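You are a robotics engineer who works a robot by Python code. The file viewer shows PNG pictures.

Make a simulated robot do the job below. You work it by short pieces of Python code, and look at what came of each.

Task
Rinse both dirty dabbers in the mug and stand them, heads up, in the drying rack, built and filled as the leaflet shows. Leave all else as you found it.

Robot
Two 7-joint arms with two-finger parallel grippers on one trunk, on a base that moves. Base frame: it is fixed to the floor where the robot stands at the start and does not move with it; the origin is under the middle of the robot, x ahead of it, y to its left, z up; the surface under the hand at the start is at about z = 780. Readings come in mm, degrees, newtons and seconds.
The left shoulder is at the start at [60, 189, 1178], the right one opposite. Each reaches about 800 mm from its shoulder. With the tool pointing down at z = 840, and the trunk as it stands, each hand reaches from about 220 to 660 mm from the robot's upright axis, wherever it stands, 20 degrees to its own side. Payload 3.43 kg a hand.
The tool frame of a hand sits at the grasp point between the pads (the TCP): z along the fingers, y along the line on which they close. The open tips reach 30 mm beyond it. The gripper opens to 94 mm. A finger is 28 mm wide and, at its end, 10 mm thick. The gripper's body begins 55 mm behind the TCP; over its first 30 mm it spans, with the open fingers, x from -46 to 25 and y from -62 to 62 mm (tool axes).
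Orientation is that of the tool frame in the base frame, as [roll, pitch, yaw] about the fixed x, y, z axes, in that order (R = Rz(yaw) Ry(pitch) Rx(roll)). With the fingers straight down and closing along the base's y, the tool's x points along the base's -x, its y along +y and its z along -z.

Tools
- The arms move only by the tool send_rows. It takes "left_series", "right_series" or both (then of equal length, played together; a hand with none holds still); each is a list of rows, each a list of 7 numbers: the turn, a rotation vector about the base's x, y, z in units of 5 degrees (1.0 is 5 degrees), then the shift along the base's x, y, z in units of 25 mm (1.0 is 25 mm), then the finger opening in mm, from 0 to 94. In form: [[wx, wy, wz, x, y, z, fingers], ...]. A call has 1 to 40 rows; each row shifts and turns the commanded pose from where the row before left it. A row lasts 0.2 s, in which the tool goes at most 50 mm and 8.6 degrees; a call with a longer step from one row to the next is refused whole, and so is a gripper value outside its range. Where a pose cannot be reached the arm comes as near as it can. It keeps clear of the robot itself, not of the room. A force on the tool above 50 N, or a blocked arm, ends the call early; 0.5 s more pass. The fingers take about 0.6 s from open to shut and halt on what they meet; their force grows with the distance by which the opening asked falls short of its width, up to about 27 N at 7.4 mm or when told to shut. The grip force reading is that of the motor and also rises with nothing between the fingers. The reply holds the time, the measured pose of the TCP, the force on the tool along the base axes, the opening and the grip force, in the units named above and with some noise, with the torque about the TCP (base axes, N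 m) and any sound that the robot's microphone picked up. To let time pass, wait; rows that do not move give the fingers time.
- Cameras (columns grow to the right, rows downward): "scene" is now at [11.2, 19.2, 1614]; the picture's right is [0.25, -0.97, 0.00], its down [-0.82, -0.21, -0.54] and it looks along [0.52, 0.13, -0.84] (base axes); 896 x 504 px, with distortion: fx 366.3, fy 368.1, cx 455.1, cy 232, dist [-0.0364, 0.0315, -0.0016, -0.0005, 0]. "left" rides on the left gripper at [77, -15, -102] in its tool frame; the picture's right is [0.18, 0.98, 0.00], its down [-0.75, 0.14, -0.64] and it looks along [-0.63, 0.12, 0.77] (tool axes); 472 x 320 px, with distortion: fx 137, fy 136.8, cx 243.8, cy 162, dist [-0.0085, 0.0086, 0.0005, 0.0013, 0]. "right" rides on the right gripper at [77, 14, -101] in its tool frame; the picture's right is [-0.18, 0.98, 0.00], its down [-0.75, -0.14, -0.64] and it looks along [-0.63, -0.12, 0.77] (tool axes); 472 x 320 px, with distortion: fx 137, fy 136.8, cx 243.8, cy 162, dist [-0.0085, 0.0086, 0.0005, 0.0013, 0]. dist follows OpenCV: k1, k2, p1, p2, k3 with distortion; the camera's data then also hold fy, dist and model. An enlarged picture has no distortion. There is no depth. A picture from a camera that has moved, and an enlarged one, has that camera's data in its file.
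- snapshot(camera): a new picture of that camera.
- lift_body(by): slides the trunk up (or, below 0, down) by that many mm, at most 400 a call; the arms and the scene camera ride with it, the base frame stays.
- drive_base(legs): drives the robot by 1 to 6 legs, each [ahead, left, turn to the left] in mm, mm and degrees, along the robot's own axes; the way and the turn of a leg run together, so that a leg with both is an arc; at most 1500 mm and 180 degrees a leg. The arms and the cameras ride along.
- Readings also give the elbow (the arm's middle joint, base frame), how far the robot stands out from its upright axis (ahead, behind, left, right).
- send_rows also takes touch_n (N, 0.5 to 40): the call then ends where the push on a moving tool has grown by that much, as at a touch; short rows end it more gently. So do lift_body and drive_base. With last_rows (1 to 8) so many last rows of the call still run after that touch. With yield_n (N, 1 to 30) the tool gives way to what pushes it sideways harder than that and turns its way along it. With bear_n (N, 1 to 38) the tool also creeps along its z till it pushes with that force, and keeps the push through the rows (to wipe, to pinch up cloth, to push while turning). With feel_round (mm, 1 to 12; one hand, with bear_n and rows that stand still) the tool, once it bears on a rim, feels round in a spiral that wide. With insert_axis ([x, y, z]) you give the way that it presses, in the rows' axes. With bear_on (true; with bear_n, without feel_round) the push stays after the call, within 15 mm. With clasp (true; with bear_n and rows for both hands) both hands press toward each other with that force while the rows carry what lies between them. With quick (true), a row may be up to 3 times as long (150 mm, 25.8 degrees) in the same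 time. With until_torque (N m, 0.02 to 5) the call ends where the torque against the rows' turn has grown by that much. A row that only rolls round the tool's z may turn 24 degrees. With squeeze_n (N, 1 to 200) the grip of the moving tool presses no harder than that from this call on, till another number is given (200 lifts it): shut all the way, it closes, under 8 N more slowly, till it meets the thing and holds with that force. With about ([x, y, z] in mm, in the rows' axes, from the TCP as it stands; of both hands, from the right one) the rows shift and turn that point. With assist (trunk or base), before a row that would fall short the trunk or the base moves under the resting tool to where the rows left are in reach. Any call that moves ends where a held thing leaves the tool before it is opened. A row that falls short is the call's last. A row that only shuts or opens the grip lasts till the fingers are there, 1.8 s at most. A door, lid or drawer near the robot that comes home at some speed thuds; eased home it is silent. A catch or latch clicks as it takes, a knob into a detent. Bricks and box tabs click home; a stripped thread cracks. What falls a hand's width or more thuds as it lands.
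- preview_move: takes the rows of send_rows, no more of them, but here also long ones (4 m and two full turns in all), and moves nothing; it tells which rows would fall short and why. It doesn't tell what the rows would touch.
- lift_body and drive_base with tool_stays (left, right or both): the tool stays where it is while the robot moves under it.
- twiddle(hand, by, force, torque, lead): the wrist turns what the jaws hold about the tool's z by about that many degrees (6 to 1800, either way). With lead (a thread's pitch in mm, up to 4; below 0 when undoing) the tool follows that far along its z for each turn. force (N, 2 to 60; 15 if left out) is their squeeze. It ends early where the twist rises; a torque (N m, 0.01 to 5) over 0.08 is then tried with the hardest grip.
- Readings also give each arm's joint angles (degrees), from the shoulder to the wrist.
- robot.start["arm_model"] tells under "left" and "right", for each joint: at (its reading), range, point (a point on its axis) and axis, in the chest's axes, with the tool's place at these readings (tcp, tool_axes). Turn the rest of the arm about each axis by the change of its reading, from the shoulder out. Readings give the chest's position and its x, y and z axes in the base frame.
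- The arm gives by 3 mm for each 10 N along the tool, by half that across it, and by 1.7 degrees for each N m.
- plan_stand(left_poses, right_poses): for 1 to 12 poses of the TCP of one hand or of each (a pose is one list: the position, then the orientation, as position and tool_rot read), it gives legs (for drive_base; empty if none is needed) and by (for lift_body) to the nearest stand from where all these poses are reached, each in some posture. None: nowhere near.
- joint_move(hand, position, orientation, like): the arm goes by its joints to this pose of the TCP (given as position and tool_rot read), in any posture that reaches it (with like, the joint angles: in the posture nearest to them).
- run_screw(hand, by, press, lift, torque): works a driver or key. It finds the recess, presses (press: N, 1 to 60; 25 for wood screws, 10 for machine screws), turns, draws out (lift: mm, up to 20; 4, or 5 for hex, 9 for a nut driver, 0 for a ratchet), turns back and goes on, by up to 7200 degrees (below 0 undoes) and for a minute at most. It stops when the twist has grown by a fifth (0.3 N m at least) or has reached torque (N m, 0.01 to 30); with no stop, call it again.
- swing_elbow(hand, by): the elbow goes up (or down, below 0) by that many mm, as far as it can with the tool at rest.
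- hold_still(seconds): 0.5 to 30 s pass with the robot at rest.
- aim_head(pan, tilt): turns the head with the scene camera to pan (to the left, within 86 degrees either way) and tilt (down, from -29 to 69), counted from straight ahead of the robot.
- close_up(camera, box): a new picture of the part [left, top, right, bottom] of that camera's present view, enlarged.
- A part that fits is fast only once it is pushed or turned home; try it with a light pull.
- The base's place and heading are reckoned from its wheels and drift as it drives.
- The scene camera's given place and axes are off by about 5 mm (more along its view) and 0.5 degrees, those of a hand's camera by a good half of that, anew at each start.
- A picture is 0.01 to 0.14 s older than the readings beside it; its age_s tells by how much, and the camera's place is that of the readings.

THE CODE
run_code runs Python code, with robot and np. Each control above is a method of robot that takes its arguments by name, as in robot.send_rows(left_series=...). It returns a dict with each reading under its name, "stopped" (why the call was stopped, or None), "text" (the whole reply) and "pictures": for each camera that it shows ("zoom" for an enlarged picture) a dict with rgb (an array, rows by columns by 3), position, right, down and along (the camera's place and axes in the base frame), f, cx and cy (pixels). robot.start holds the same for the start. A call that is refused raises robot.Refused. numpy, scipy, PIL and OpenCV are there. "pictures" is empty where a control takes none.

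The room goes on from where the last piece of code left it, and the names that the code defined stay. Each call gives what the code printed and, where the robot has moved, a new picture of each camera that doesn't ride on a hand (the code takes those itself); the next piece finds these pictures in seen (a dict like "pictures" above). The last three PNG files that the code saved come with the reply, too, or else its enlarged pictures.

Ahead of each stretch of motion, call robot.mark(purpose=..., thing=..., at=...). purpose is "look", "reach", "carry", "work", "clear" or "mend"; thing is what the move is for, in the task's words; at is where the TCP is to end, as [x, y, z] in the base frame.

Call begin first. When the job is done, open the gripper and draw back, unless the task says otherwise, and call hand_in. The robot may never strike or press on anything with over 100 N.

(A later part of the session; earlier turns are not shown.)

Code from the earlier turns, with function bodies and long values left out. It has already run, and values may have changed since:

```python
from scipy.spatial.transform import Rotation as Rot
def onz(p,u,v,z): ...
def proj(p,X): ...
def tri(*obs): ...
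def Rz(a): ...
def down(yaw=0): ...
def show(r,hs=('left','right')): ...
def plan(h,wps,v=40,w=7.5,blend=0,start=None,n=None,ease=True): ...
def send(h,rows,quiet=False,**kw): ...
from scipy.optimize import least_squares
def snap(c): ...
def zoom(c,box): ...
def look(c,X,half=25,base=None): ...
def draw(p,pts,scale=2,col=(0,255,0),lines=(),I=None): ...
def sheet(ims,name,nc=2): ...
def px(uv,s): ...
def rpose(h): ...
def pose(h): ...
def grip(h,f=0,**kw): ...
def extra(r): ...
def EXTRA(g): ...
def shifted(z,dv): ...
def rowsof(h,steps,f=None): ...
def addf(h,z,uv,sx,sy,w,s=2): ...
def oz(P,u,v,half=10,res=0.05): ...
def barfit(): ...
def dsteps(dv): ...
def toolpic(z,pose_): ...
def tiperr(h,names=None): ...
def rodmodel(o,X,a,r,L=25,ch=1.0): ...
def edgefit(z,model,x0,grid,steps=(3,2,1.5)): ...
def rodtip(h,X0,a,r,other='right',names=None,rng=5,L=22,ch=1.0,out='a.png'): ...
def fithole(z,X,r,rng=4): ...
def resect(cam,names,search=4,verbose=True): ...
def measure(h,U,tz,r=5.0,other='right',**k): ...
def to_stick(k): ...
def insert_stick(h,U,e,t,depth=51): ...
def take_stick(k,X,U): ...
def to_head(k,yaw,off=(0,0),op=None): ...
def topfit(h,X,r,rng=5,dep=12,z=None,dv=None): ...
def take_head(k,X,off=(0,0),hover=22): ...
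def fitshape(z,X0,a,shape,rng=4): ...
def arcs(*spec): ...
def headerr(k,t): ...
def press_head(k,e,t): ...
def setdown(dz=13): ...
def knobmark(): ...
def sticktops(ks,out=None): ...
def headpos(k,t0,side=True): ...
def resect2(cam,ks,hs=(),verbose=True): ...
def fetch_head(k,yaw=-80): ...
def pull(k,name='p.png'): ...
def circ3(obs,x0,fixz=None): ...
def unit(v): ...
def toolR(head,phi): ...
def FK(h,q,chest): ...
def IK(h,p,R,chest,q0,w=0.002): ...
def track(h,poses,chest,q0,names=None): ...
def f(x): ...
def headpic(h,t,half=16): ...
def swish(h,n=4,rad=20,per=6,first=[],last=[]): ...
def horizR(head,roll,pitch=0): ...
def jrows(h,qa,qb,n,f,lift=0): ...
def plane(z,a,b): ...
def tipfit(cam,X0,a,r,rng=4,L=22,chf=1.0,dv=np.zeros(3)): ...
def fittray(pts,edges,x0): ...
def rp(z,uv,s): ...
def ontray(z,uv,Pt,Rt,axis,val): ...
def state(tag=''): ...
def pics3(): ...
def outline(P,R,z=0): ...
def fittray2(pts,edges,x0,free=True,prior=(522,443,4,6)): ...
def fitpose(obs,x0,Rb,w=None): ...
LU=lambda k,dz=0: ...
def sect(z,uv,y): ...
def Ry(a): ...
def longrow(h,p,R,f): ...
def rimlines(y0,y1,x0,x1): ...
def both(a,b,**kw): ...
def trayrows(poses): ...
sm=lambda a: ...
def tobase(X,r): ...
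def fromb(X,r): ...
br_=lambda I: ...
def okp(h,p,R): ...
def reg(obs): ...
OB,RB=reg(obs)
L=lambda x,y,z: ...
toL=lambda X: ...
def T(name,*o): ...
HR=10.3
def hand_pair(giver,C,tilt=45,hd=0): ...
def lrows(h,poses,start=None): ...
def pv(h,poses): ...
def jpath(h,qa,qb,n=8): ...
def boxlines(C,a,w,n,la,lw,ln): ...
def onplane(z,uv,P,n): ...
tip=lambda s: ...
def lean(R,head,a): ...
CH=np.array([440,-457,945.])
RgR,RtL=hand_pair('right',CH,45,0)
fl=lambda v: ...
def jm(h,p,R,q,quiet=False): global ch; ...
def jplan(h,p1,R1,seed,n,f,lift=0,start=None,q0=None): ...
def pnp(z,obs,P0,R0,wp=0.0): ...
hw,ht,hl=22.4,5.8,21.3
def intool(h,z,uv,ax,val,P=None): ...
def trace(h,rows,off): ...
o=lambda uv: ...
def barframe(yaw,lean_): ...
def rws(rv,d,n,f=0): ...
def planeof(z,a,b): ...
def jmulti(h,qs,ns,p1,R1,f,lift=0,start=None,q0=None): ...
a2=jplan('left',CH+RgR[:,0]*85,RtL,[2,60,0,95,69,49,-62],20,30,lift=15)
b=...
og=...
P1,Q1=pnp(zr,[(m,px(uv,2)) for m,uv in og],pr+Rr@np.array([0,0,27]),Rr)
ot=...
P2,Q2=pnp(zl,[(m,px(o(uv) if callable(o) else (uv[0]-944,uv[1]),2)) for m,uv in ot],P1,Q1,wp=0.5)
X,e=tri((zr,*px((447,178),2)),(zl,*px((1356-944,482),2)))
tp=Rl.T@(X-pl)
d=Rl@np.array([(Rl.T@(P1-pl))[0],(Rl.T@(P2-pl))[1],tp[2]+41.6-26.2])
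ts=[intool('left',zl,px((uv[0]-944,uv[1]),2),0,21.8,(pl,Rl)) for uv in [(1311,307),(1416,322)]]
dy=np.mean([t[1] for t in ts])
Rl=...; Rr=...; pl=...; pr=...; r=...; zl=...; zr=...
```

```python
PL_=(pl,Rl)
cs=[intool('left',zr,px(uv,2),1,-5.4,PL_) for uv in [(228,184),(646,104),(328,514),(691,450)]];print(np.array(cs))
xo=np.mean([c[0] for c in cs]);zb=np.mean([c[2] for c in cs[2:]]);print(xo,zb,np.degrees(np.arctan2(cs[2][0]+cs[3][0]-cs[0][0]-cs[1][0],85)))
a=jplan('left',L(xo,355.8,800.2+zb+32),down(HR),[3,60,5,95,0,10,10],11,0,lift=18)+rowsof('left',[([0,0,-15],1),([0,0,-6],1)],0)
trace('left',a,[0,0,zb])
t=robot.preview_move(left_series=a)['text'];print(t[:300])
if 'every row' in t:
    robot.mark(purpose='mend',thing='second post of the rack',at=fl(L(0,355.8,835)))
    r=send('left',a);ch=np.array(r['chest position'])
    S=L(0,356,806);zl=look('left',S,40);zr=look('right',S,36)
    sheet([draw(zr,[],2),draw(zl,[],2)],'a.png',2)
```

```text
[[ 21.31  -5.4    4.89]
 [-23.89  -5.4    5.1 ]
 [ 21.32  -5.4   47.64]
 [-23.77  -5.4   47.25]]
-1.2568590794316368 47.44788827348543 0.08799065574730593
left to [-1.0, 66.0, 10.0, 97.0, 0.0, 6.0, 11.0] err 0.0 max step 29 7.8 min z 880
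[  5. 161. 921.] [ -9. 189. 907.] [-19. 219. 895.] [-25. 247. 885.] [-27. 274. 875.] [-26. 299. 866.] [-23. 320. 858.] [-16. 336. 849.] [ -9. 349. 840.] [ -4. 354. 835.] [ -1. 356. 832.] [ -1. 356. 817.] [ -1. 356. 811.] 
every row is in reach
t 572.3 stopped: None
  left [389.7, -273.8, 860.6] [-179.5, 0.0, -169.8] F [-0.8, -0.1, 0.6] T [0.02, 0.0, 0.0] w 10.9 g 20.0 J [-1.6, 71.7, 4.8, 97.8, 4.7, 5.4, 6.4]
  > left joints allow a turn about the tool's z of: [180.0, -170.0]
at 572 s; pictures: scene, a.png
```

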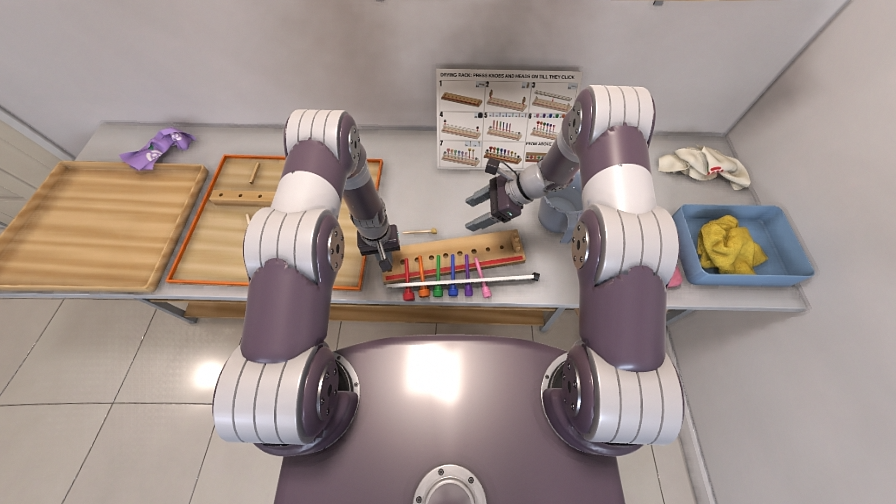

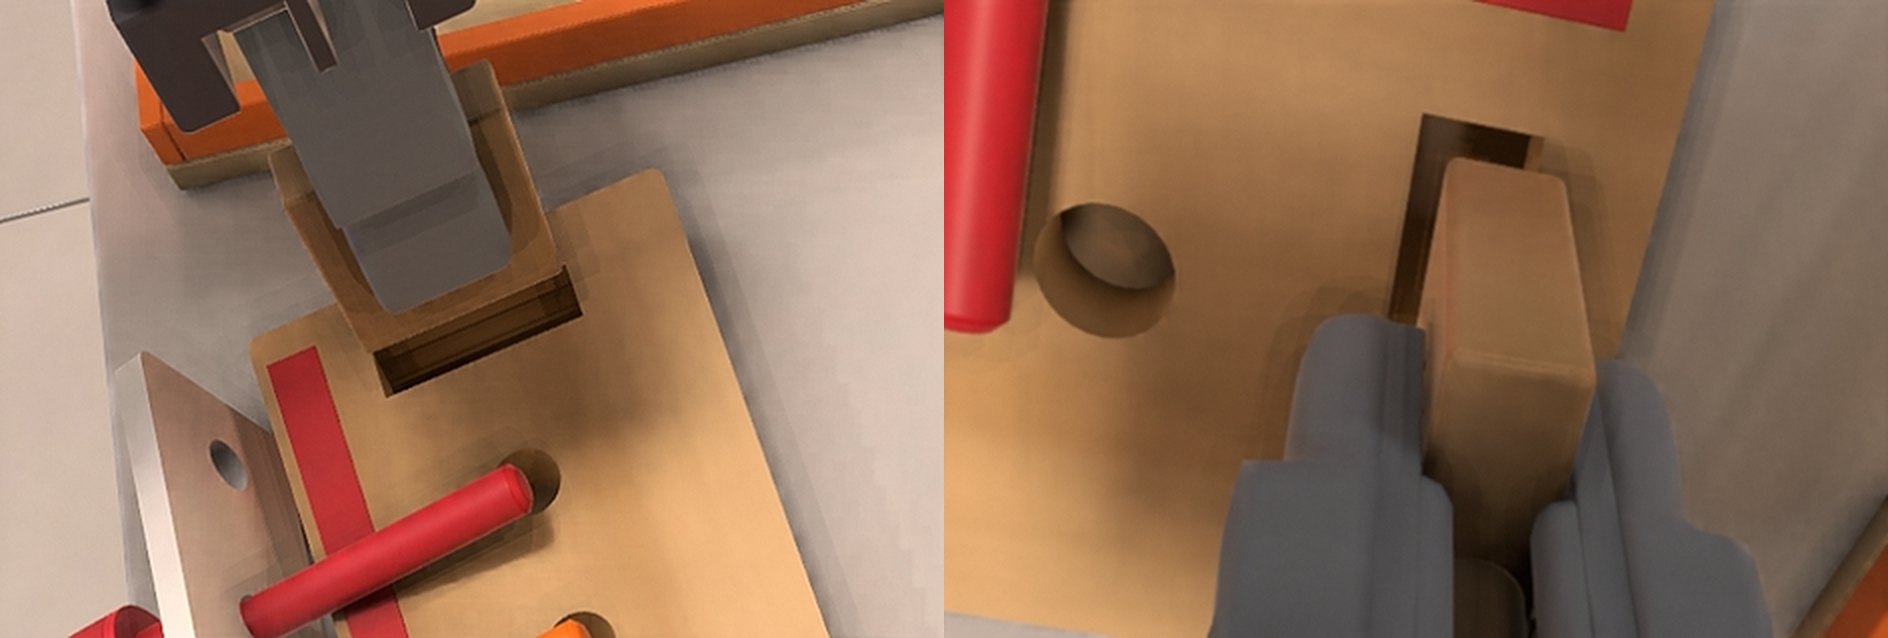

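```python
def slotoff(zr,zl,sr,br_,sl,bl_):
    # sr,br_: slot / foot edge ends in the side view (near end first); sl,bl_: slot / foot near-end corners in own view (shared corner first)
    A,e1=tri((zr,*px(sr[0],2)),(zl,*px(sl[0],2)));B,e2=tri((zr,*px(br_[0],2)),(zl,*px(bl_[0],2)));h=(B-A)[2];print('tri',toL(A),RB.T@(B-A),e1,e2)
    s=[toL(onz(zr,*px(u,2),A[2])) for u in sr];b=[toL(onz(zr,*px(u,2),A[2]+h)) for u in br_];dx=(np.mean(b,0)-np.mean(s,0))[0]
    yaw=np.degrees(np.arctan2((b[1]-b[0])[1],(b[1]-b[0])[0])-np.arctan2((s[1]-s[0])[1],(s[1]-s[0])[0]))
    s2=[toL(onz(zl,*px(u,2),A[2])) for u in sl];b2=[toL(onz(zl,*px(u,2),A[2]+h)) for u in bl_];dy=(np.mean(b2,0)-np.mean(s2,0))[1]
    print(np.array(s),np.array(b),np.array(s2),np.array(b2));print('dx %.2f dy %.2f h %.1f yaw %.2f'%(dx,dy,h,yaw));return np.array([dx,dy,h]),yaw
oo=lambda u:(u[0]-944,u[1])
e,yaw=slotoff(zr,zl,[(386,398),(583,315)],[(363,355),(563,268)],[oo((1422,113)),oo((1543,137))],[oo((1448,156)),oo((1566,177))])
er=np.degrees(Rot.from_matrix(rpose('left')[1]@down(HR).T).as_rotvec());print(er)
```

```text
tri [-24.28 350.15 800.25] [-0.12  2.78 11.18] [0.4, 0.4] [0.2, 0.2]
[[-24.   350.41 800.25]
 [ 23.12 350.53 800.25]] [[-24.23 353.11 811.43]
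 [ 22.41 353.66 811.43]] [[-24.6  349.97 800.25]
 [-24.62 362.72 800.25]] [[-24.61 352.82 811.43]
 [-24.81 364.56 811.43]]
dx -0.47 dy 2.34 h 11.2 yaw 0.52
[-0.49 -0.09 -0.1 ]
at 572 s; pictures: none, as the robot has not moved
```

```python
z0=rpose('left')[0][2]
r=send('left',rws([0.49,0.09,-0.2],RB@np.array([0.5,-2.75,-5]),1)+rws([0,0,0],[0,0,-3],1)+rws([0,0,0],[0,0,0],1))
zl=look('left',S,36);zr=look('right',S,32)
sheet([draw(zr,[],2),draw(zl,[],2)],'a.png',2)
```

```text
t 572.9 stopped: None
  left [390.2, -275.8, 851.6] [180.0, -0.1, -170.3] F [-0.6, -0.1, 0.3] T [0.02, -0.02, -0.01] w 10.9 g 19.7 J [-2.4, 73.6, 4.4, 96.4, -0.8, 5.5, 12.1]
  > left joints allow a turn about the tool's z of: [190.0, -160.0]
at 573 s; pictures: scene, a.png
```

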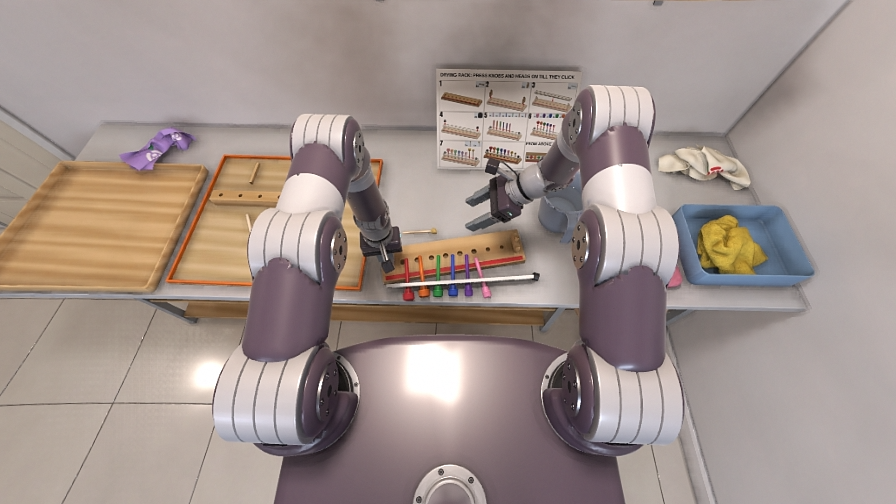

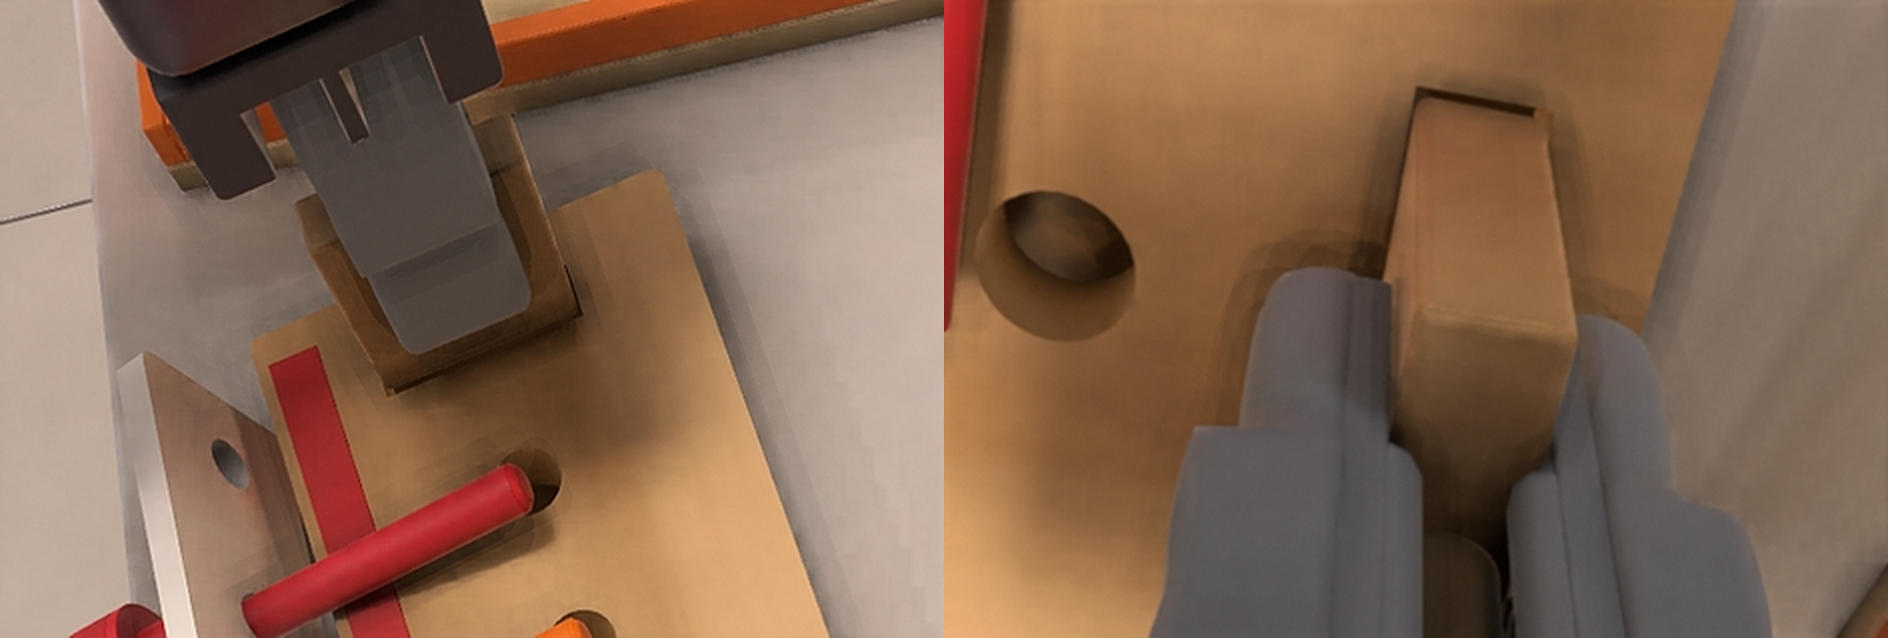

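```python
r=send('left',rowsof('left',[(RB@np.array([0,-0.25,-4]),2),([0,0,-13],4)],0),touch_n=5);print('went down',z0-rpose('left')[0][2],'of',11.2+12.5)
zl=look('left',S,36);zr=look('right',S,32)
sheet([draw(zr,[],2),draw(zl,[],2)],'a.png',2)
```

```text
t 574.8 stopped: stopped in row 6 (left hand): the force on the tool changed by as much as was asked; the commanded pose now lies on the row's line, as far along as the tool got
  left [391.6, -277.3, 836.2] [180.0, -0.1, -170.3] F [-0.3, 0.4, 0.4] T [0.01, 0.05, 0.01] w 10.9 g 20.2 J [-2.3, 76.1, 4.6, 94.0, -1.0, 5.3, 12.3]
  > left joints allow a turn about the tool's z of: [190.0, -160.0]
  > stopped in row 6 (left hand): the force on the tool changed by as much as was asked; the commanded pose now lies on the row's line, as far along as the tool got
went down 24.399999999999977 of 23.7
at 575 s; pictures: scene, a.png
```

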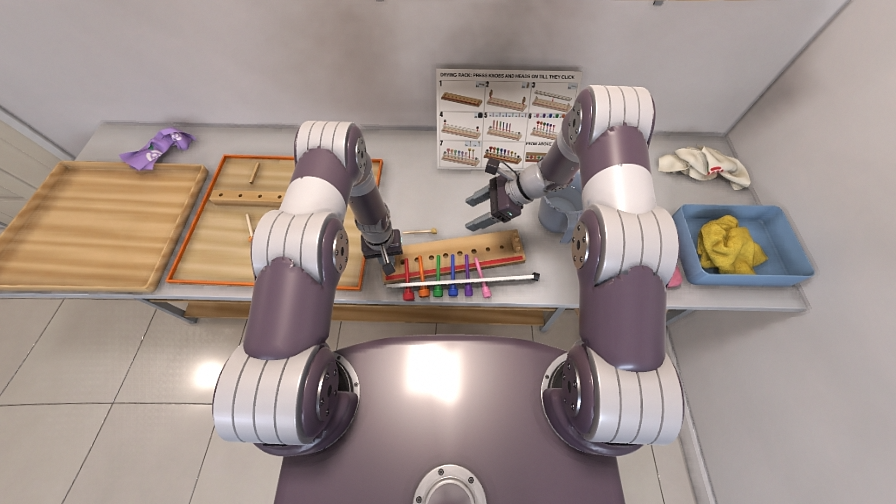

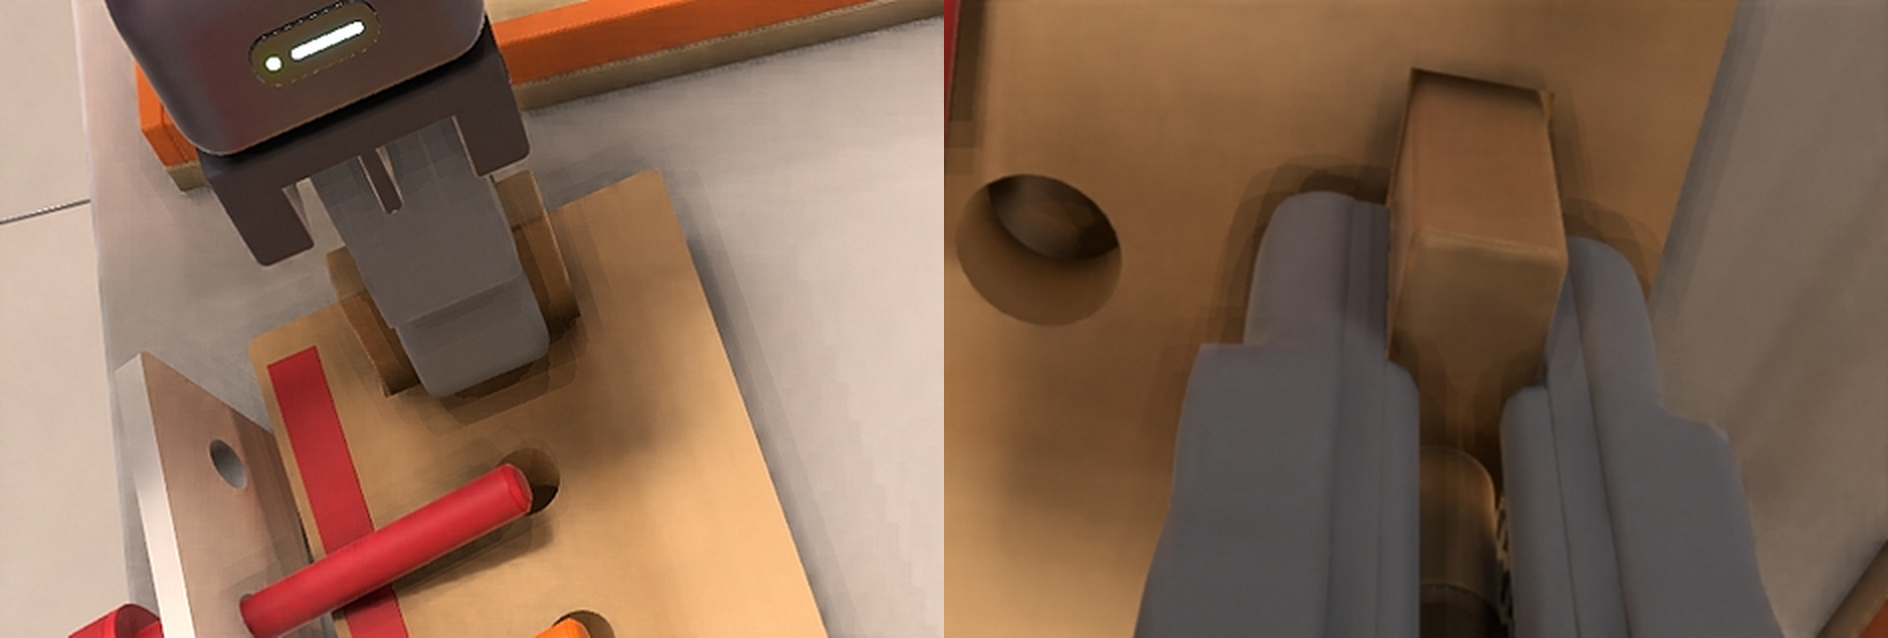

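```python
robot.mark(purpose='mend',thing='white bar with the sticks',at=fl(L(-80,210,842)))
r=send('left',[[0,0,0,0,0,0,26.]]+rowsof('left',[([0,0,22],1),([0,0,38],1)],28));ch=np.array(r['chest position'])
zs=zoom('scene',[375,222,555,323]);draw(zs,[],2).save('a.png')
bl=snap('left');br=snap('right')
zl=look('left',L(-80,250,805),110,bl);zr=look('right',L(-80,240,805),110,br);sheet([draw(zl,[],2),draw(zr,[],2)],'b.png',2)
```

```text
t 576.3 stopped: None
  left [392.1, -274.9, 897.8] [-180.0, 0.1, -170.2] F [-0.6, 0.6, 0.3] T [-0.01, -0.03, -0.02] w 27.8 g 0.1 J [-2.2, 65.2, 4.9, 102.3, -0.4, 7.4, 11.6]
  > left joints allow a turn about the tool's z of: [190.0, -160.0]
at 576 s; pictures: scene, a.png, b.png
```

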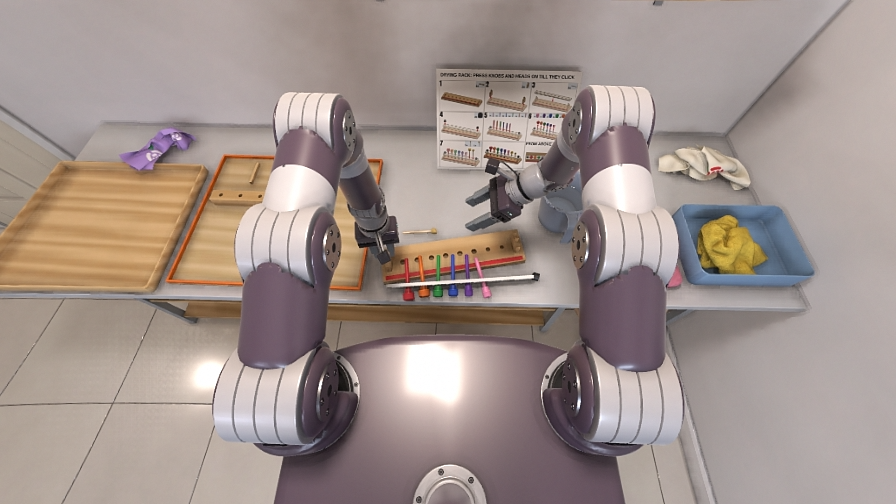

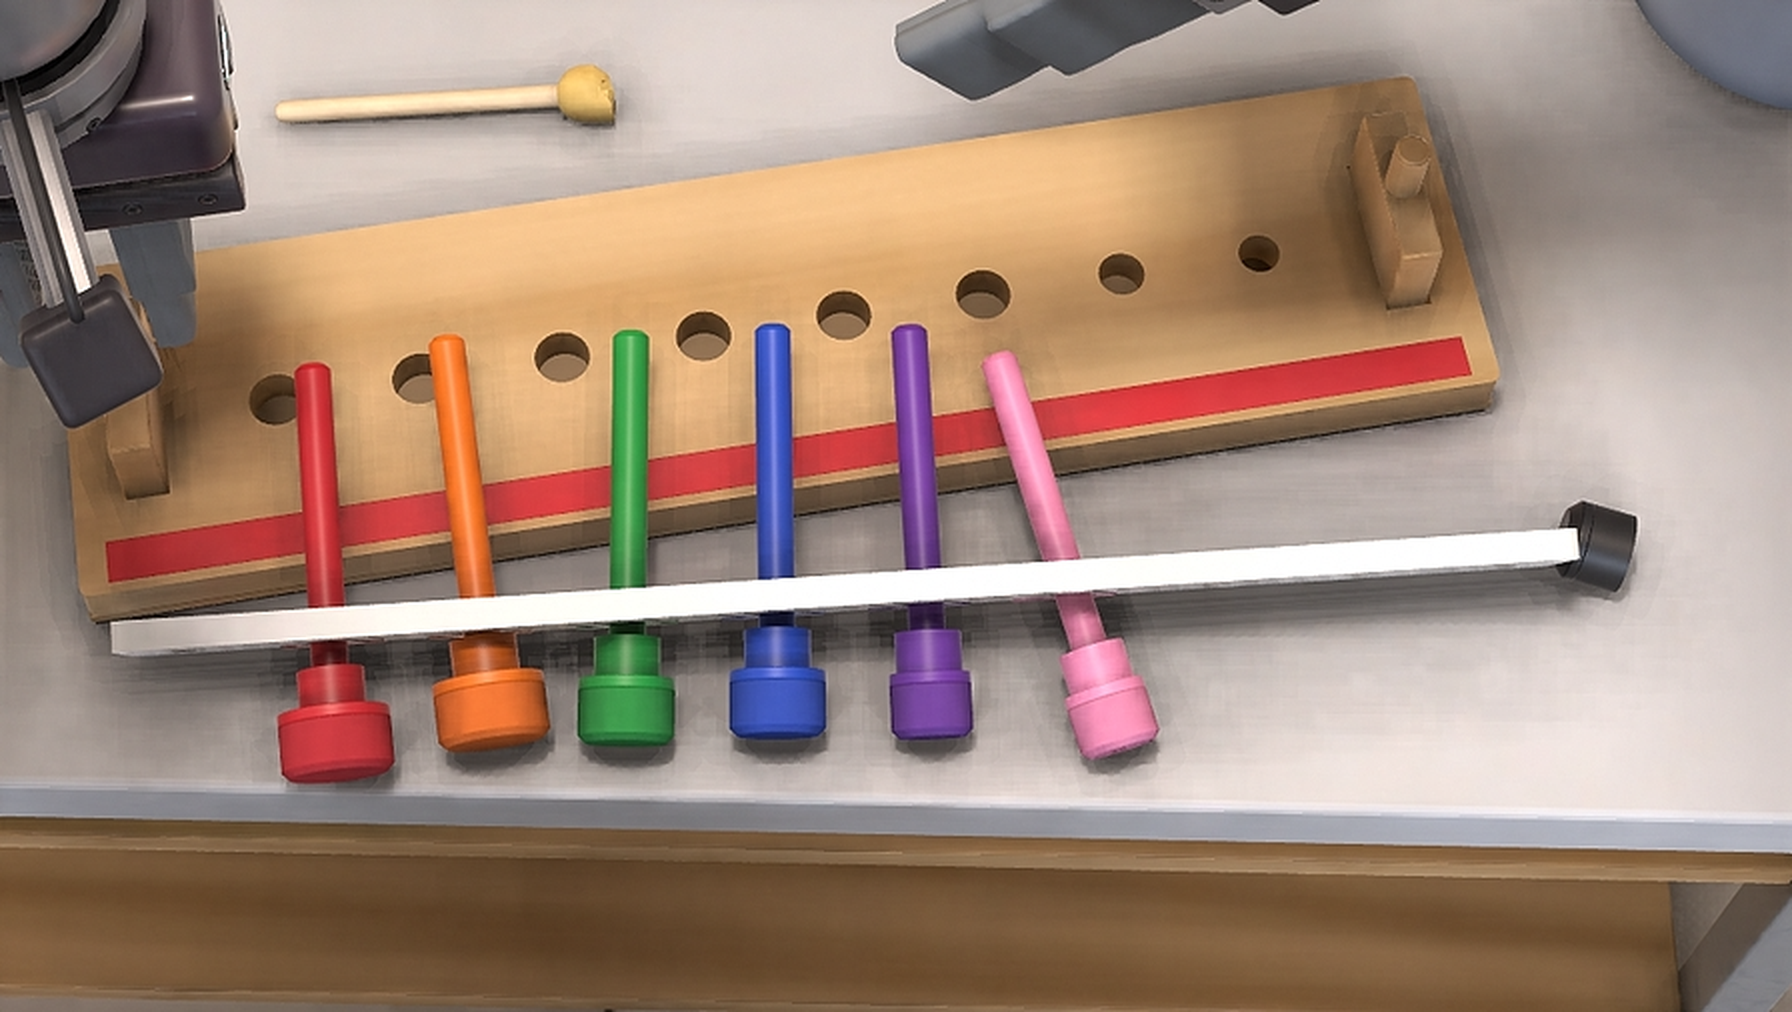

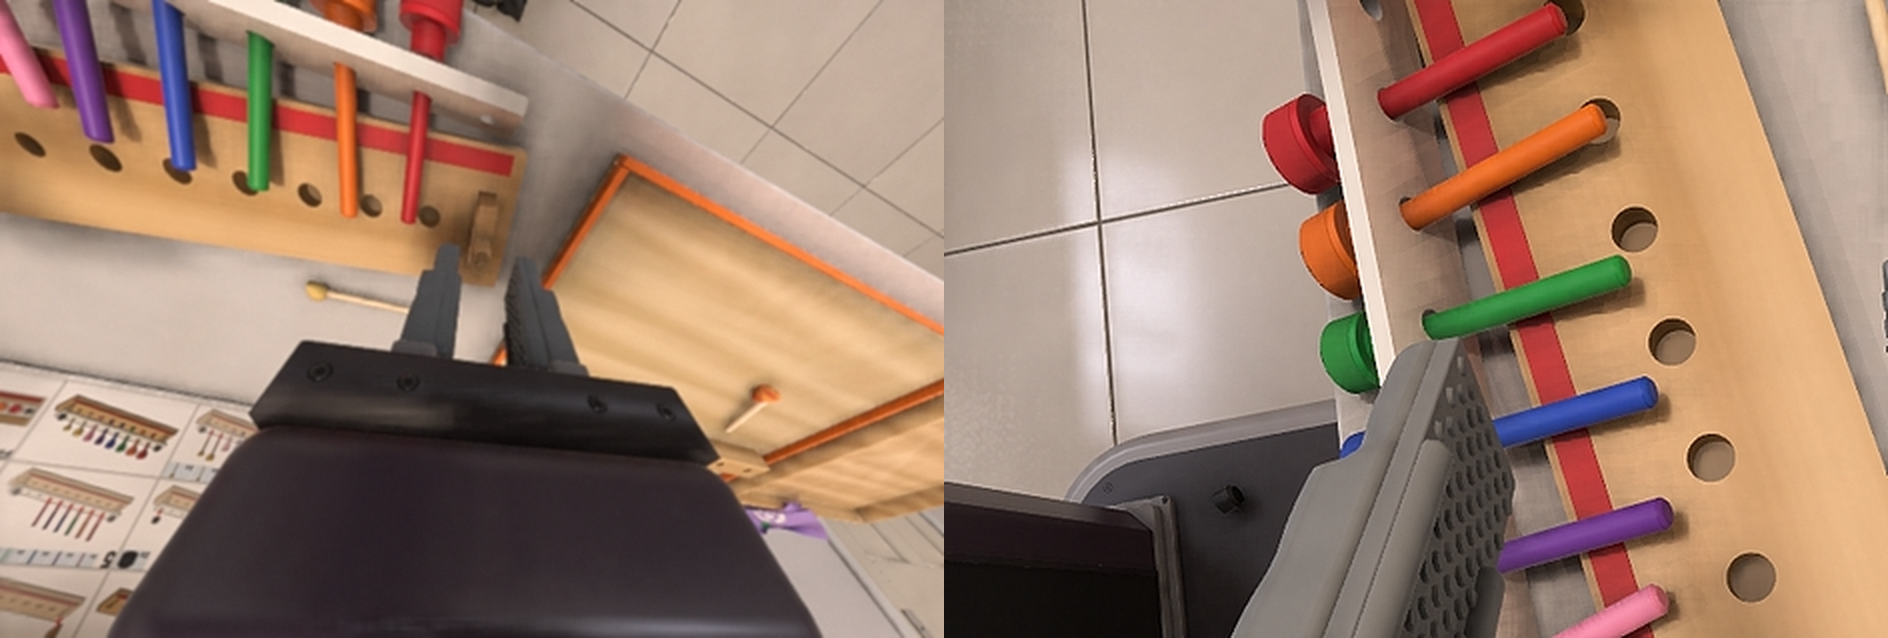

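```python
dr=resect('right',['B3','B4','B5','B6'])
zr=shifted(look('right',L(-68,345,805),35,br),dr);draw(zr,[],2).save('a.png')
for uv,zz in [((111,620),822.5),((113,655),819.5),((1577,528),822.5),((1580,562),819.5)]: print(toL(onz(zs,*px(uv,2),zz)))
```

```text
resect right ['B3', 'B4', 'B5', 'B6'] [-0.95, -0.46, -0.75, -0.01, 0.01, 0.0] maxres 1.0
[-68.03 365.08 822.5 ]
[-76.62 365.65 819.5 ]
[-105.63  -21.98  822.5 ]
[-114.08  -21.04  819.5 ]
at 576 s; pictures: a.png
```

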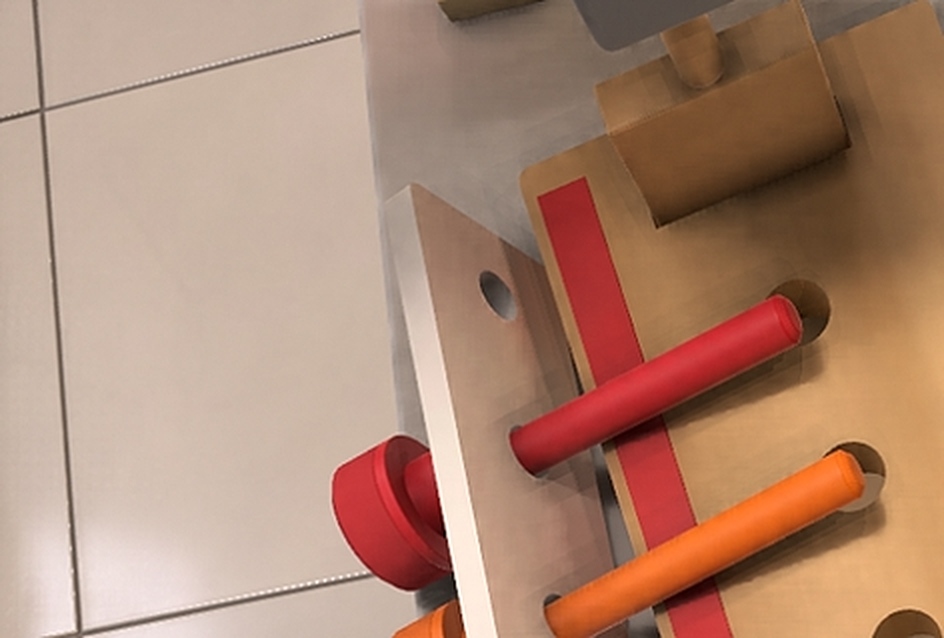

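```python
# bar frame: x = back normal (stick ends' side), y = along to the left (0 at right peg hole), z = up its width
bw,bt=21.5,4.1
def barpose(x): return L(x[0],x[1],x[2]),barframe(x[3],x[4])
ob=[(zs,(bt,372,bw),(111,620)),(zs,(-bt,372,bw),(113,655)),(zs,(bt,-16,bw),(1577,528)),(zs,(-bt,-16,bw),(1580,562)),(zr,(bt,372,bw),(412,183)),(zr,(-bt,372,bw),(386,202)),(zr,(bt,356,0),(498,296))]
def f(x):
    P,Q=barpose(x);return np.r_[np.concatenate([proj(z_,P+Q@np.array(m))-np.array(px(uv,2)) for z_,m,uv in ob]),((P+Q@np.array([-bt,0,-bw]))[2]-780)*2]
s=least_squares(f,[-100,-5,801,-5.5,20]);print(s.x,s.fun)
PB,QB=barpose(s.x)
def leftgrip(P,Q,y=222,dep=9,side=1):
    z=-Q[:,2];x=Q[:,1]*side;return P+Q@np.array([0,y,bw+30-dep]),np.stack([x,np.cross(z,x),z],1)
def rightgrip(P,Q,y=180,zt=22,side=-1):
    z=Q[:,0];x=Q[:,1]*side;return P+Q@np.array([-zt,y,0]),np.stack([x,np.cross(z,x),z],1)
def barat(C,yaw,th):
    Q=Rz(yaw)@Rot.from_rotvec(np.radians([0,th,0])).as_matrix();return np.array(C,float)-Q[:,1]*200,Q
for side in (1,-1):
    print('pick',side,*[np.round(v) for v in IK('left',*leftgrip(PB,QB,side=side),ch,np.array([-15,70,10,95,0,-15,-80*side]))])
for C in ([430,-470,920],[460,-470,920]):
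  for yaw in (5,25):
    for th in (25,35):
        P,Q=barat(C,yaw,th)
        ql,e1=IK('left',*leftgrip(P,Q),ch,np.array([-15,60,10,90,0,40,-80.]));qr,e2=IK('right',*rightgrip(P,Q),ch,np.array([0,50,10,110,0,-60,-100.]))
        print(C,yaw,th,np.round(ql).tolist(),round(e1),np.round(qr).tolist(),round(e2),np.round(FK('right',qr,ch)[2][5]))
```

```text
[-100.62   -5.87  801.15   -5.65   21.26] [ 0.63 -0.34  0.14 -2.07 -0.74  0.92 -0.8  -0.6  -1.24  0.25 -1.06  0.6   0.6   0.02 -0.75]
pick 1 [-36.  71.  17. 104.  27. -32. -74.] 0.0
pick -1 [-36.  70.  18. 103.  27. -31. 105.] 0.0
[430, -470, 920] 5 25 [-19.0, 79.0, -12.0, 75.0, 12.0, 55.0, -74.0] 20 [-33.0, 72.0, 23.0, 104.0, 26.0, -82.0, -81.0] 0 [ 227. -508. 1016.]
[430, -470, 920] 5 35 [-17.0, 80.0, -12.0, 75.0, 15.0, 55.0, -77.0] 46 [-31.0, 66.0, 20.0, 109.0, 23.0, -69.0, -83.0] 0 [ 246. -506. 1050.]
[430, -470, 920] 25 25 [-16.0, 79.0, -12.0, 77.0, 19.0, 55.0, -63.0] 8 [-17.0, 72.0, 23.0, 105.0, -8.0, -85.0, -93.0] 0 [ 252. -575. 1016.]
[430, -470, 920] 25 35 [-13.0, 80.0, -12.0, 78.0, 25.0, 55.0, -68.0] 31 [-17.0, 66.0, 20.0, 109.0, -7.0, -71.0, -92.0] 0 [ 270. -567. 1050.]
[460, -470, 920] 5 25 [-18.0, 81.0, -12.0, 70.0, 11.0, 55.0, -74.0] 30 [-30.0, 73.0, 20.0, 102.0, 23.0, -78.0, -84.0] 0 [ 257. -508. 1016.]
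[460, -470, 920] 5 35 [-16.0, 81.0, -12.0, 70.0, 14.0, 55.0, -76.0] 56 [-28.0, 67.0, 17.0, 105.0, 21.0, -64.0, -86.0] 0 [ 276. -506. 1050.]
[460, -470, 920] 25 25 [-15.0, 81.0, -12.0, 72.0, 19.0, 55.0, -62.0] 18 [-15.0, 73.0, 20.0, 102.0, -9.0, -79.0, -93.0] 0 [ 282. -575. 1016.]
[460, -470, 920] 25 35 [-13.0, 81.0, -12.0, 73.0, 24.0, 55.0, -67.0] 40 [-16.0, 67.0, 17.0, 106.0, -8.0, -65.0, -92.0] 0 [ 300. -567. 1050.]
at 576 s; pictures: none, as the robot has not moved
```

```python
for C in ([410,-470,930],[440,-470,930]):
  for yaw in (45,60,75):
    for th in (30,40):
        P,Q=barat(C,yaw,th)
        ql,e1=IK('left',*leftgrip(P,Q),ch,np.array([-10,65,10,90,50,40,-70.]))
        qr,e2=IK('right',*rightgrip(P,Q,side=1),ch,np.array([0,70,0,100,100,45,-40.]))
        qr2,e3=IK('right',*rightgrip(P,Q,side=1),ch,np.array([0,70,0,100,-60,-55,100.]))
        print(C,yaw,th,np.round(ql).astype(int).tolist(),round(e1),'A',np.round(qr).astype(int).tolist(),round(e2),'B',np.round(qr2).astype(int).tolist(),round(e3))
Pf=L(0,0,834.1);Qf=RB@np.array([[0,0,1.],[0,1,0],[-1,0,0]]);print(np.linalg.det(Qf))
for side in (1,-1): print('final',side,np.round(IK('right',*rightgrip(Pf+[0,0,30],Qf,side=side),ch,np.array([-20,75,0,90,0,20,90.*side]))[0]))
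```

```text
[410, -470, 930] 45 30 [-12, 68, 3, 79, 32, 52, -58] 0 A [-5, 31, 88, 54, 137, 55, -85] 0 B [-5, 72, 12, 112, -36, -73, 79] 0
[410, -470, 930] 45 40 [-9, 78, -12, 86, 38, 55, -64] 15 A [-8, 51, 39, 97, 146, 55, -95] 0 B [-8, 67, 10, 115, -33, -60, 82] 0
[410, -470, 930] 60 30 [-11, 63, 6, 87, 43, 44, -56] 0 A [1, 39, 78, 52, 113, 55, -78] 0 B [1, 73, 8, 107, -57, -64, 82] 0
[410, -470, 930] 60 40 [-7, 69, 5, 81, 47, 54, -61] 0 A [-3, 59, 24, 99, 124, 51, -92] 0 B [-3, 68, 6, 110, -54, -52, 85] 0
[410, -470, 930] 75 30 [-11, 59, 9, 94, 59, 36, -59] 0 A [2, 43, 76, 40, 90, 55, -65] 7 B [3, 77, 2, 99, -79, -60, 92] 0
[410, -470, 930] 75 40 [-6, 63, 10, 91, 63, 45, -66] 0 A [0, 70, 5, 100, 102, 49, -84] 0 B [0, 72, 2, 103, -78, -49, 95] 0
[440, -470, 930] 45 30 [-11, 78, -12, 79, 30, 55, -55] 4 A [-4, 40, 74, 60, 136, 55, -85] 0 B [-4, 73, 9, 108, -38, -68, 83] 0
[440, -470, 930] 45 40 [-9, 79, -12, 81, 37, 55, -62] 23 A [-7, 60, 22, 102, 144, 53, -93] 0 B [-7, 68, 7, 111, -35, -55, 86] 0
[440, -470, 930] 60 30 [-10, 68, 3, 80, 39, 48, -51] 0 A [1, 48, 62, 59, 113, 55, -78] 0 B [1, 75, 5, 102, -60, -61, 88] 0
[440, -470, 930] 60 40 [-7, 79, -12, 84, 45, 55, -58] 5 A [-2, 67, 10, 101, 121, 49, -88] 0 B [-2, 70, 3, 105, -59, -49, 92] 0
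[440, -470, 930] 75 30 [-10, 63, 6, 88, 53, 39, -51] 0 A [2, 51, 60, 47, 90, 55, -65] 7 B [3, 79, 0, 93, -83, -59, 100] 0
[440, -470, 930] 75 40 [-6, 67, 6, 84, 58, 48, -59] 0 A [0, 73, 2, 95, 96, 48, -76] 0 B [0, 75, -1, 96, -83, -48, 103] 0
0.9999999999999996
final 1 [-26.  77.  -3.  84.  -0.  22. 106.]
final -1 [-26.  77.  -3.  84.  -0.  22. -74.]
at 576 s; pictures: none, as the robot has not moved
```

```python
pg,Rg=leftgrip(PB,QB,y=220)
hov=pg+QB[:,2]*24+QB[:,0]*1.5
a=jplan('left',hov,Rg,[-36,65,17,108,27,-32,-74],14,18,lift=25)
trace('left',a,[0,0,30])
t=robot.preview_move(left_series=a)['text'];print(t[:300])
if 'every row' in t:
    robot.mark(purpose='mend',thing='white bar with the sticks',at=fl(pg))
    r=send('left',a);ch=np.array(r['chest position'])
    bl=snap('left');zl=look('left',PB+QB@np.array([0,220,15]),45,bl)
    ls=[np.array([PB+QB@np.array([s_*bt,y,bw]) for y in (150,300)]) for s_ in (1,-1)]
    sheet([draw(bl,[],2),draw(zl,[],2,lines=ls)],'a.png',2)
```

```text
left to [-37.0, 66.0, 18.0, 108.0, 27.0, -32.0, -74.0] err 0.0 max step 19 8.1 min z 864
[ -2. 346. 869.] [ -7. 328. 870.] [-14. 311. 871.] [-21. 296. 872.] [-28. 281. 872.] [-35. 268. 870.] [-43. 257. 868.] [-51. 247. 864.] [-60. 238. 859.] [-68. 230. 854.] [-76. 224. 848.] [-83. 219. 842.] [-89. 215. 837.] [-91. 214. 836.] 
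every row is in reach
t 579.7 stopped: None
  left [316.0, -434.6, 861.1] [158.8, 0.2, 94.9] F [0.6, -0.4, 0.2] T [0.0, 0.02, 0.01] w 18.3 g 0.2 J [-38.0, 23.4, 95.9, 46.3, -97.2, 14.2, 47.6]
  > left joints allow a turn about the tool's z of: [270.0, -120.0]
at 580 s; pictures: scene, a.png
```

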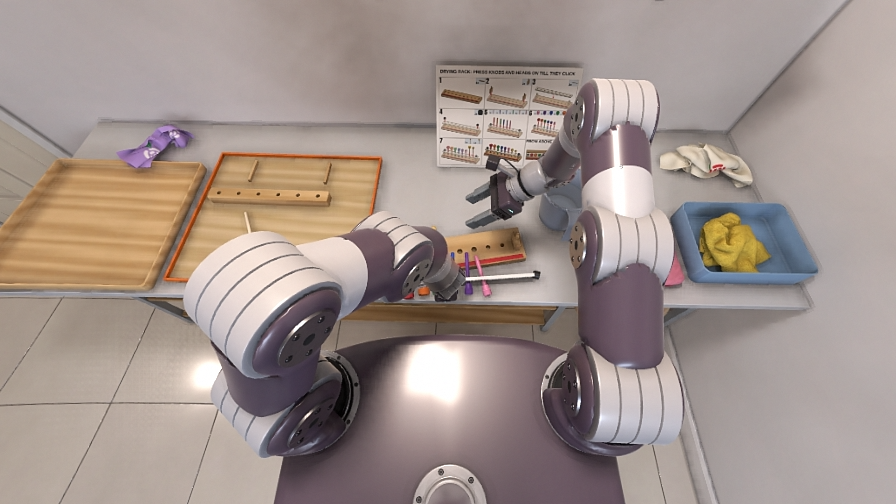

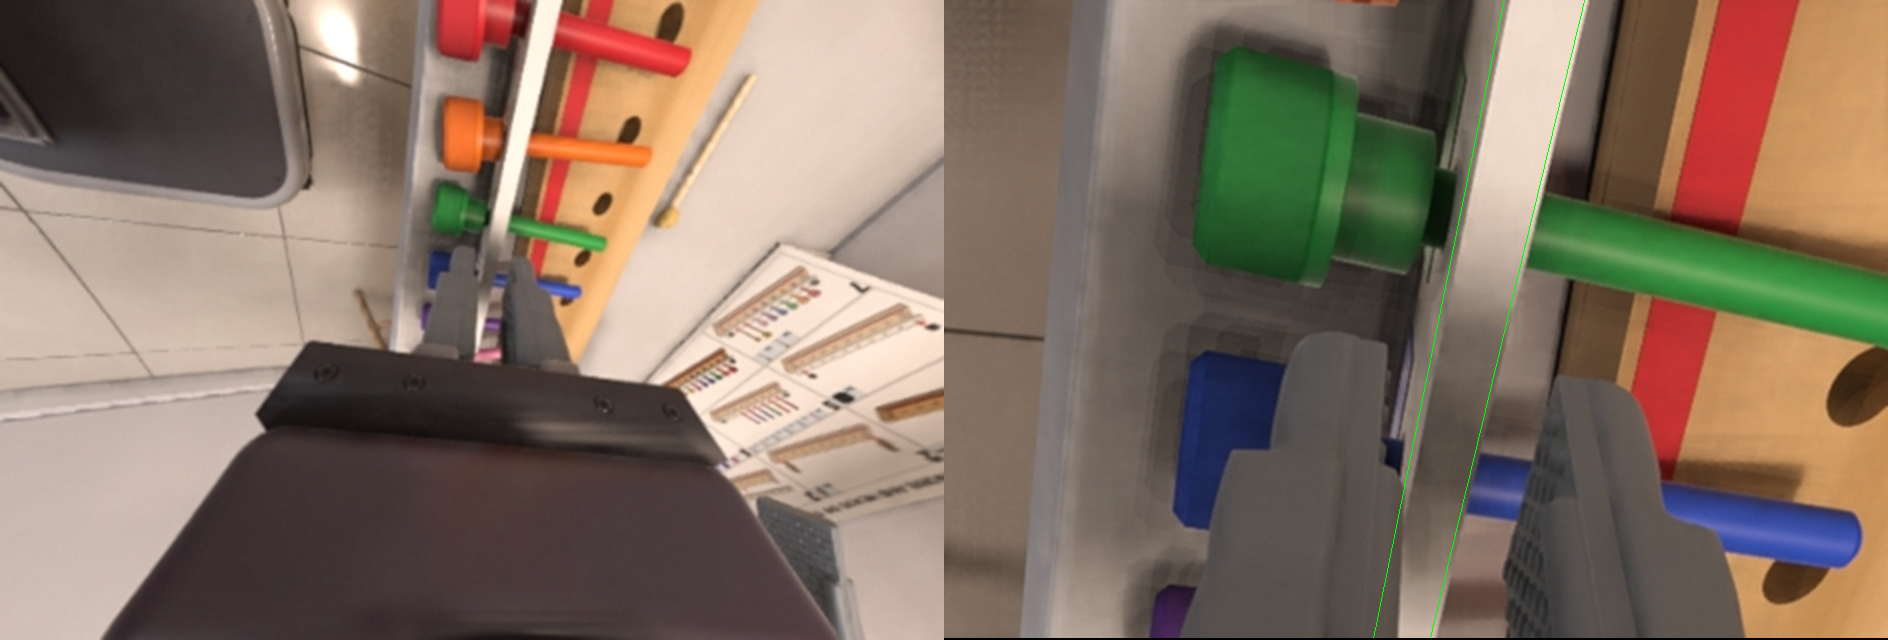

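```python
print(ch)
PH,QH=barat([420,-470,940],70,40)
def barpath():
    C0=PB+QB[:,1]*200
    W=[barat(C0+[3,0,12],4.65,-17),barat(C0+[15,0,70],6,3),barat([385,-455,925],28,14),barat([410,-467,940],52,28),(PH,QH)]
    return W
W=barpath()
wl=[(*leftgrip(P,Q,y=220),0) for P,Q in W]
pl,Rl=pose('left')
pre=lrows('left',[(pg,Rg)])
a=plan('left',wl,25,4.5,0.8,start=(pg,Rg));print(len(a))
print(robot.preview_move(left_series=pre+a)['text'][:500])
# lowest points along the way
def barpts(p,R):
    Q=np.stack([np.cross(R[:,0],-R[:,2]),R[:,0],-R[:,2]],1);P=p-Q@np.array([0,220,bw+21]);return P,Q
p,R=pg,Rg
for r_ in a:
    p=p+np.array(r_[3:6])*25;R=Rot.from_rotvec(np.radians(np.array(r_[:3])*5)).as_matrix()@R;P,Q=barpts(p,R)
    print(*[np.round(toL(P+Q@np.array(m))).astype(int) for m in [(72,318,-5),(72,118,-5),(0,-16,-21),(0,372,-21),(-38,318,-12)]])
```

```text
[ -43.2 -456.8 1268.4]
24
left hand would fall short: row 6 (row 6: the arm can't take that pose from this posture; short by 6.0 mm and 2.0 degrees; another posture of the arm reaches the last pose; with assist the robot looks for a place from which the rows are in reach)
[  2 303 826] [-18 104 826] [-94 -23 787] [-56 363 787] [-100  313  784]
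[  5 303 833] [-14 104 833] [-92 -23 799] [-55 363 799] [-99 313 798]
[  8 303 840] [-10 104 840] [-90 -24 811] [-55 363 811] [-98 313 813]
[ 11 303 847] [ -7 104 847] [-88 -24 824] [-55 363 823] [-98 312 828]
[ 12 303 854] [ -4 103 854] [-86 -24 836] [-54 362 836] [-97 312 844]
[ 14 303 861] [ -1 103 861] [-84 -25 849] [-55 362 849] [-96 311 859]
[ 11 306 868] [  9 106 869] [-66 -27 860] [-61 361 858] [-99 307 871]
[  8 309 875] [ 19 109 877] [-47 -29 871] [-69 359 867] [-102  303  881]
[  4 311 882] [ 29 113 884] [-28 -29 880] [-76 356 877] [-105  298  892]
[  0 313 890] [ 38 117 891] [ -9 -29 890] [-83 352 887] [-108  292  903]
[ -5 314 897] [ 47 121 898] [ 10 -28 899] [-90 347 897] [-110  286  914]
[-10 314 902] [ 55 125 902] [ 28 -26 905] [-97 341 904] [-112  279  923]
[-16 312 901] [ 61 128 903] [ 44 -24 910] [-105  334  907] [-115  271  927]
[-23 310 901] [ 66 131 903] [ 60 -22 913] [-112  326  909] [-118  263  930]
[-29 307 900] [ 72 134 903] [ 76 -18 916] [-119  317  911] [-120  255  934]
[-35 303 901] [ 77 138 903] [ 91 -14 918] [-126  308  914] [-121  246  938]
[-41 299 901] [ 81 141 902] [106  -9 920] [-131  298  917] [-122  237  942]
[-48 294 901] [ 85 145 901] [120  -3 921] [-137  288  921] [-123  228  946]
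[-55 289 899] [ 87 148 900] [132   4 923] [-143  278  921] [-124  220  948]
[-62 284 896] [ 88 152 897] [144  12 924] [-148  267  921] [-126  212  949]
[-69 278 893] [ 90 156 895] [154  20 925] [-153  257  921] [-126  204  951]
[-75 272 891] [ 91 160 893] [164  30 924] [-158  246  922] [-127  196  953]
[-80 267 890] [ 91 163 891] [171  37 924] [-160  239  923] [-126  190  955]
[-81 265 890] [ 91 164 890] [174  40 924] [-161  235  924] [-126  188  955]
at 580 s; pictures: scene
```

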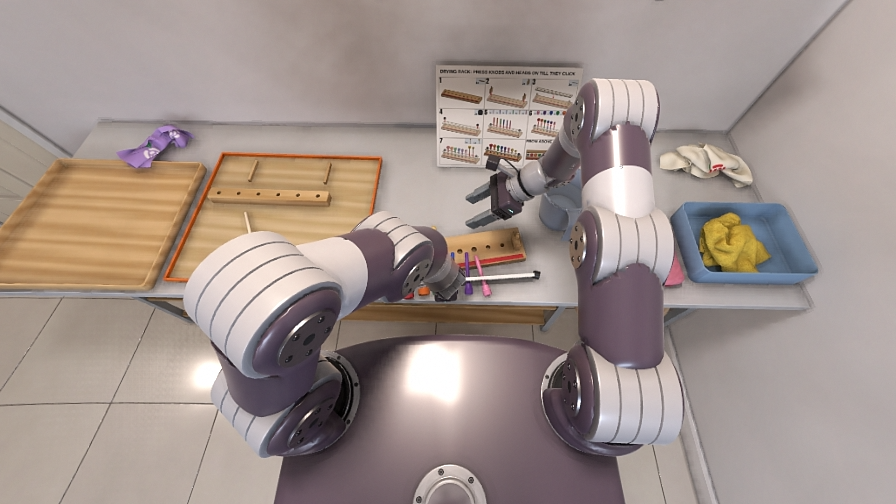

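```python
dl=resect('left',['B2','B3','B4'])
pl,Rl=pose('left')
ys=[]
for uv in [(1503,5),(1584,5),(1418,400),(1492,400)]:
    X=onplane(zl,px(oo(uv),2),PB+QB[:,2]*bw-dl,QB[:,2]);t=Rl.T@(X-pl);ys.append(t)
print(np.array(ys));print(Rl.T@(pg-dl-pl))
t=Rl.T@(pg-dl-pl)
sgn=np.sign(Rl[:,1]@QB[:,0])
r=send('left',rowsof('left',[(Rl@np.array([t[0],t[1]+1.2*sgn,12]),2),(Rl[:,2]*(t[2]-12),3)],18),touch_n=4)
zl=look('left',PB+QB@np.array([0,220,15]),45);draw(zl,[],2).save('a.png')
print(pose('left')[1].T@(pg-dl-pose('left')[0]))
```

```text
resect left ['B3', 'B4'] [0.15, 2.25, -1.17, 0.02, 0.01, 0.01] maxres 2.3
[[47.31 -3.6  42.2 ]
 [48.88  4.64 42.21]
 [ 1.56 -4.43 42.22]
 [ 3.33  4.82 42.23]]
[ 0.18  0.46 21.23]
t 581.2 stopped: None
  left [325.7, -433.3, 842.3] [158.8, 0.1, 94.9] F [-0.2, 0.0, -0.3] T [-0.01, 0.0, 0.01] w 18.3 g 0.0 J [-36.8, 32.7, 89.3, 45.9, -107.2, 14.4, 56.8]
  > left joints allow a turn about the tool's z of: [270.0, -130.0]
[ 0.4  -2.55 -1.15]
at 581 s; pictures: scene, a.png
```

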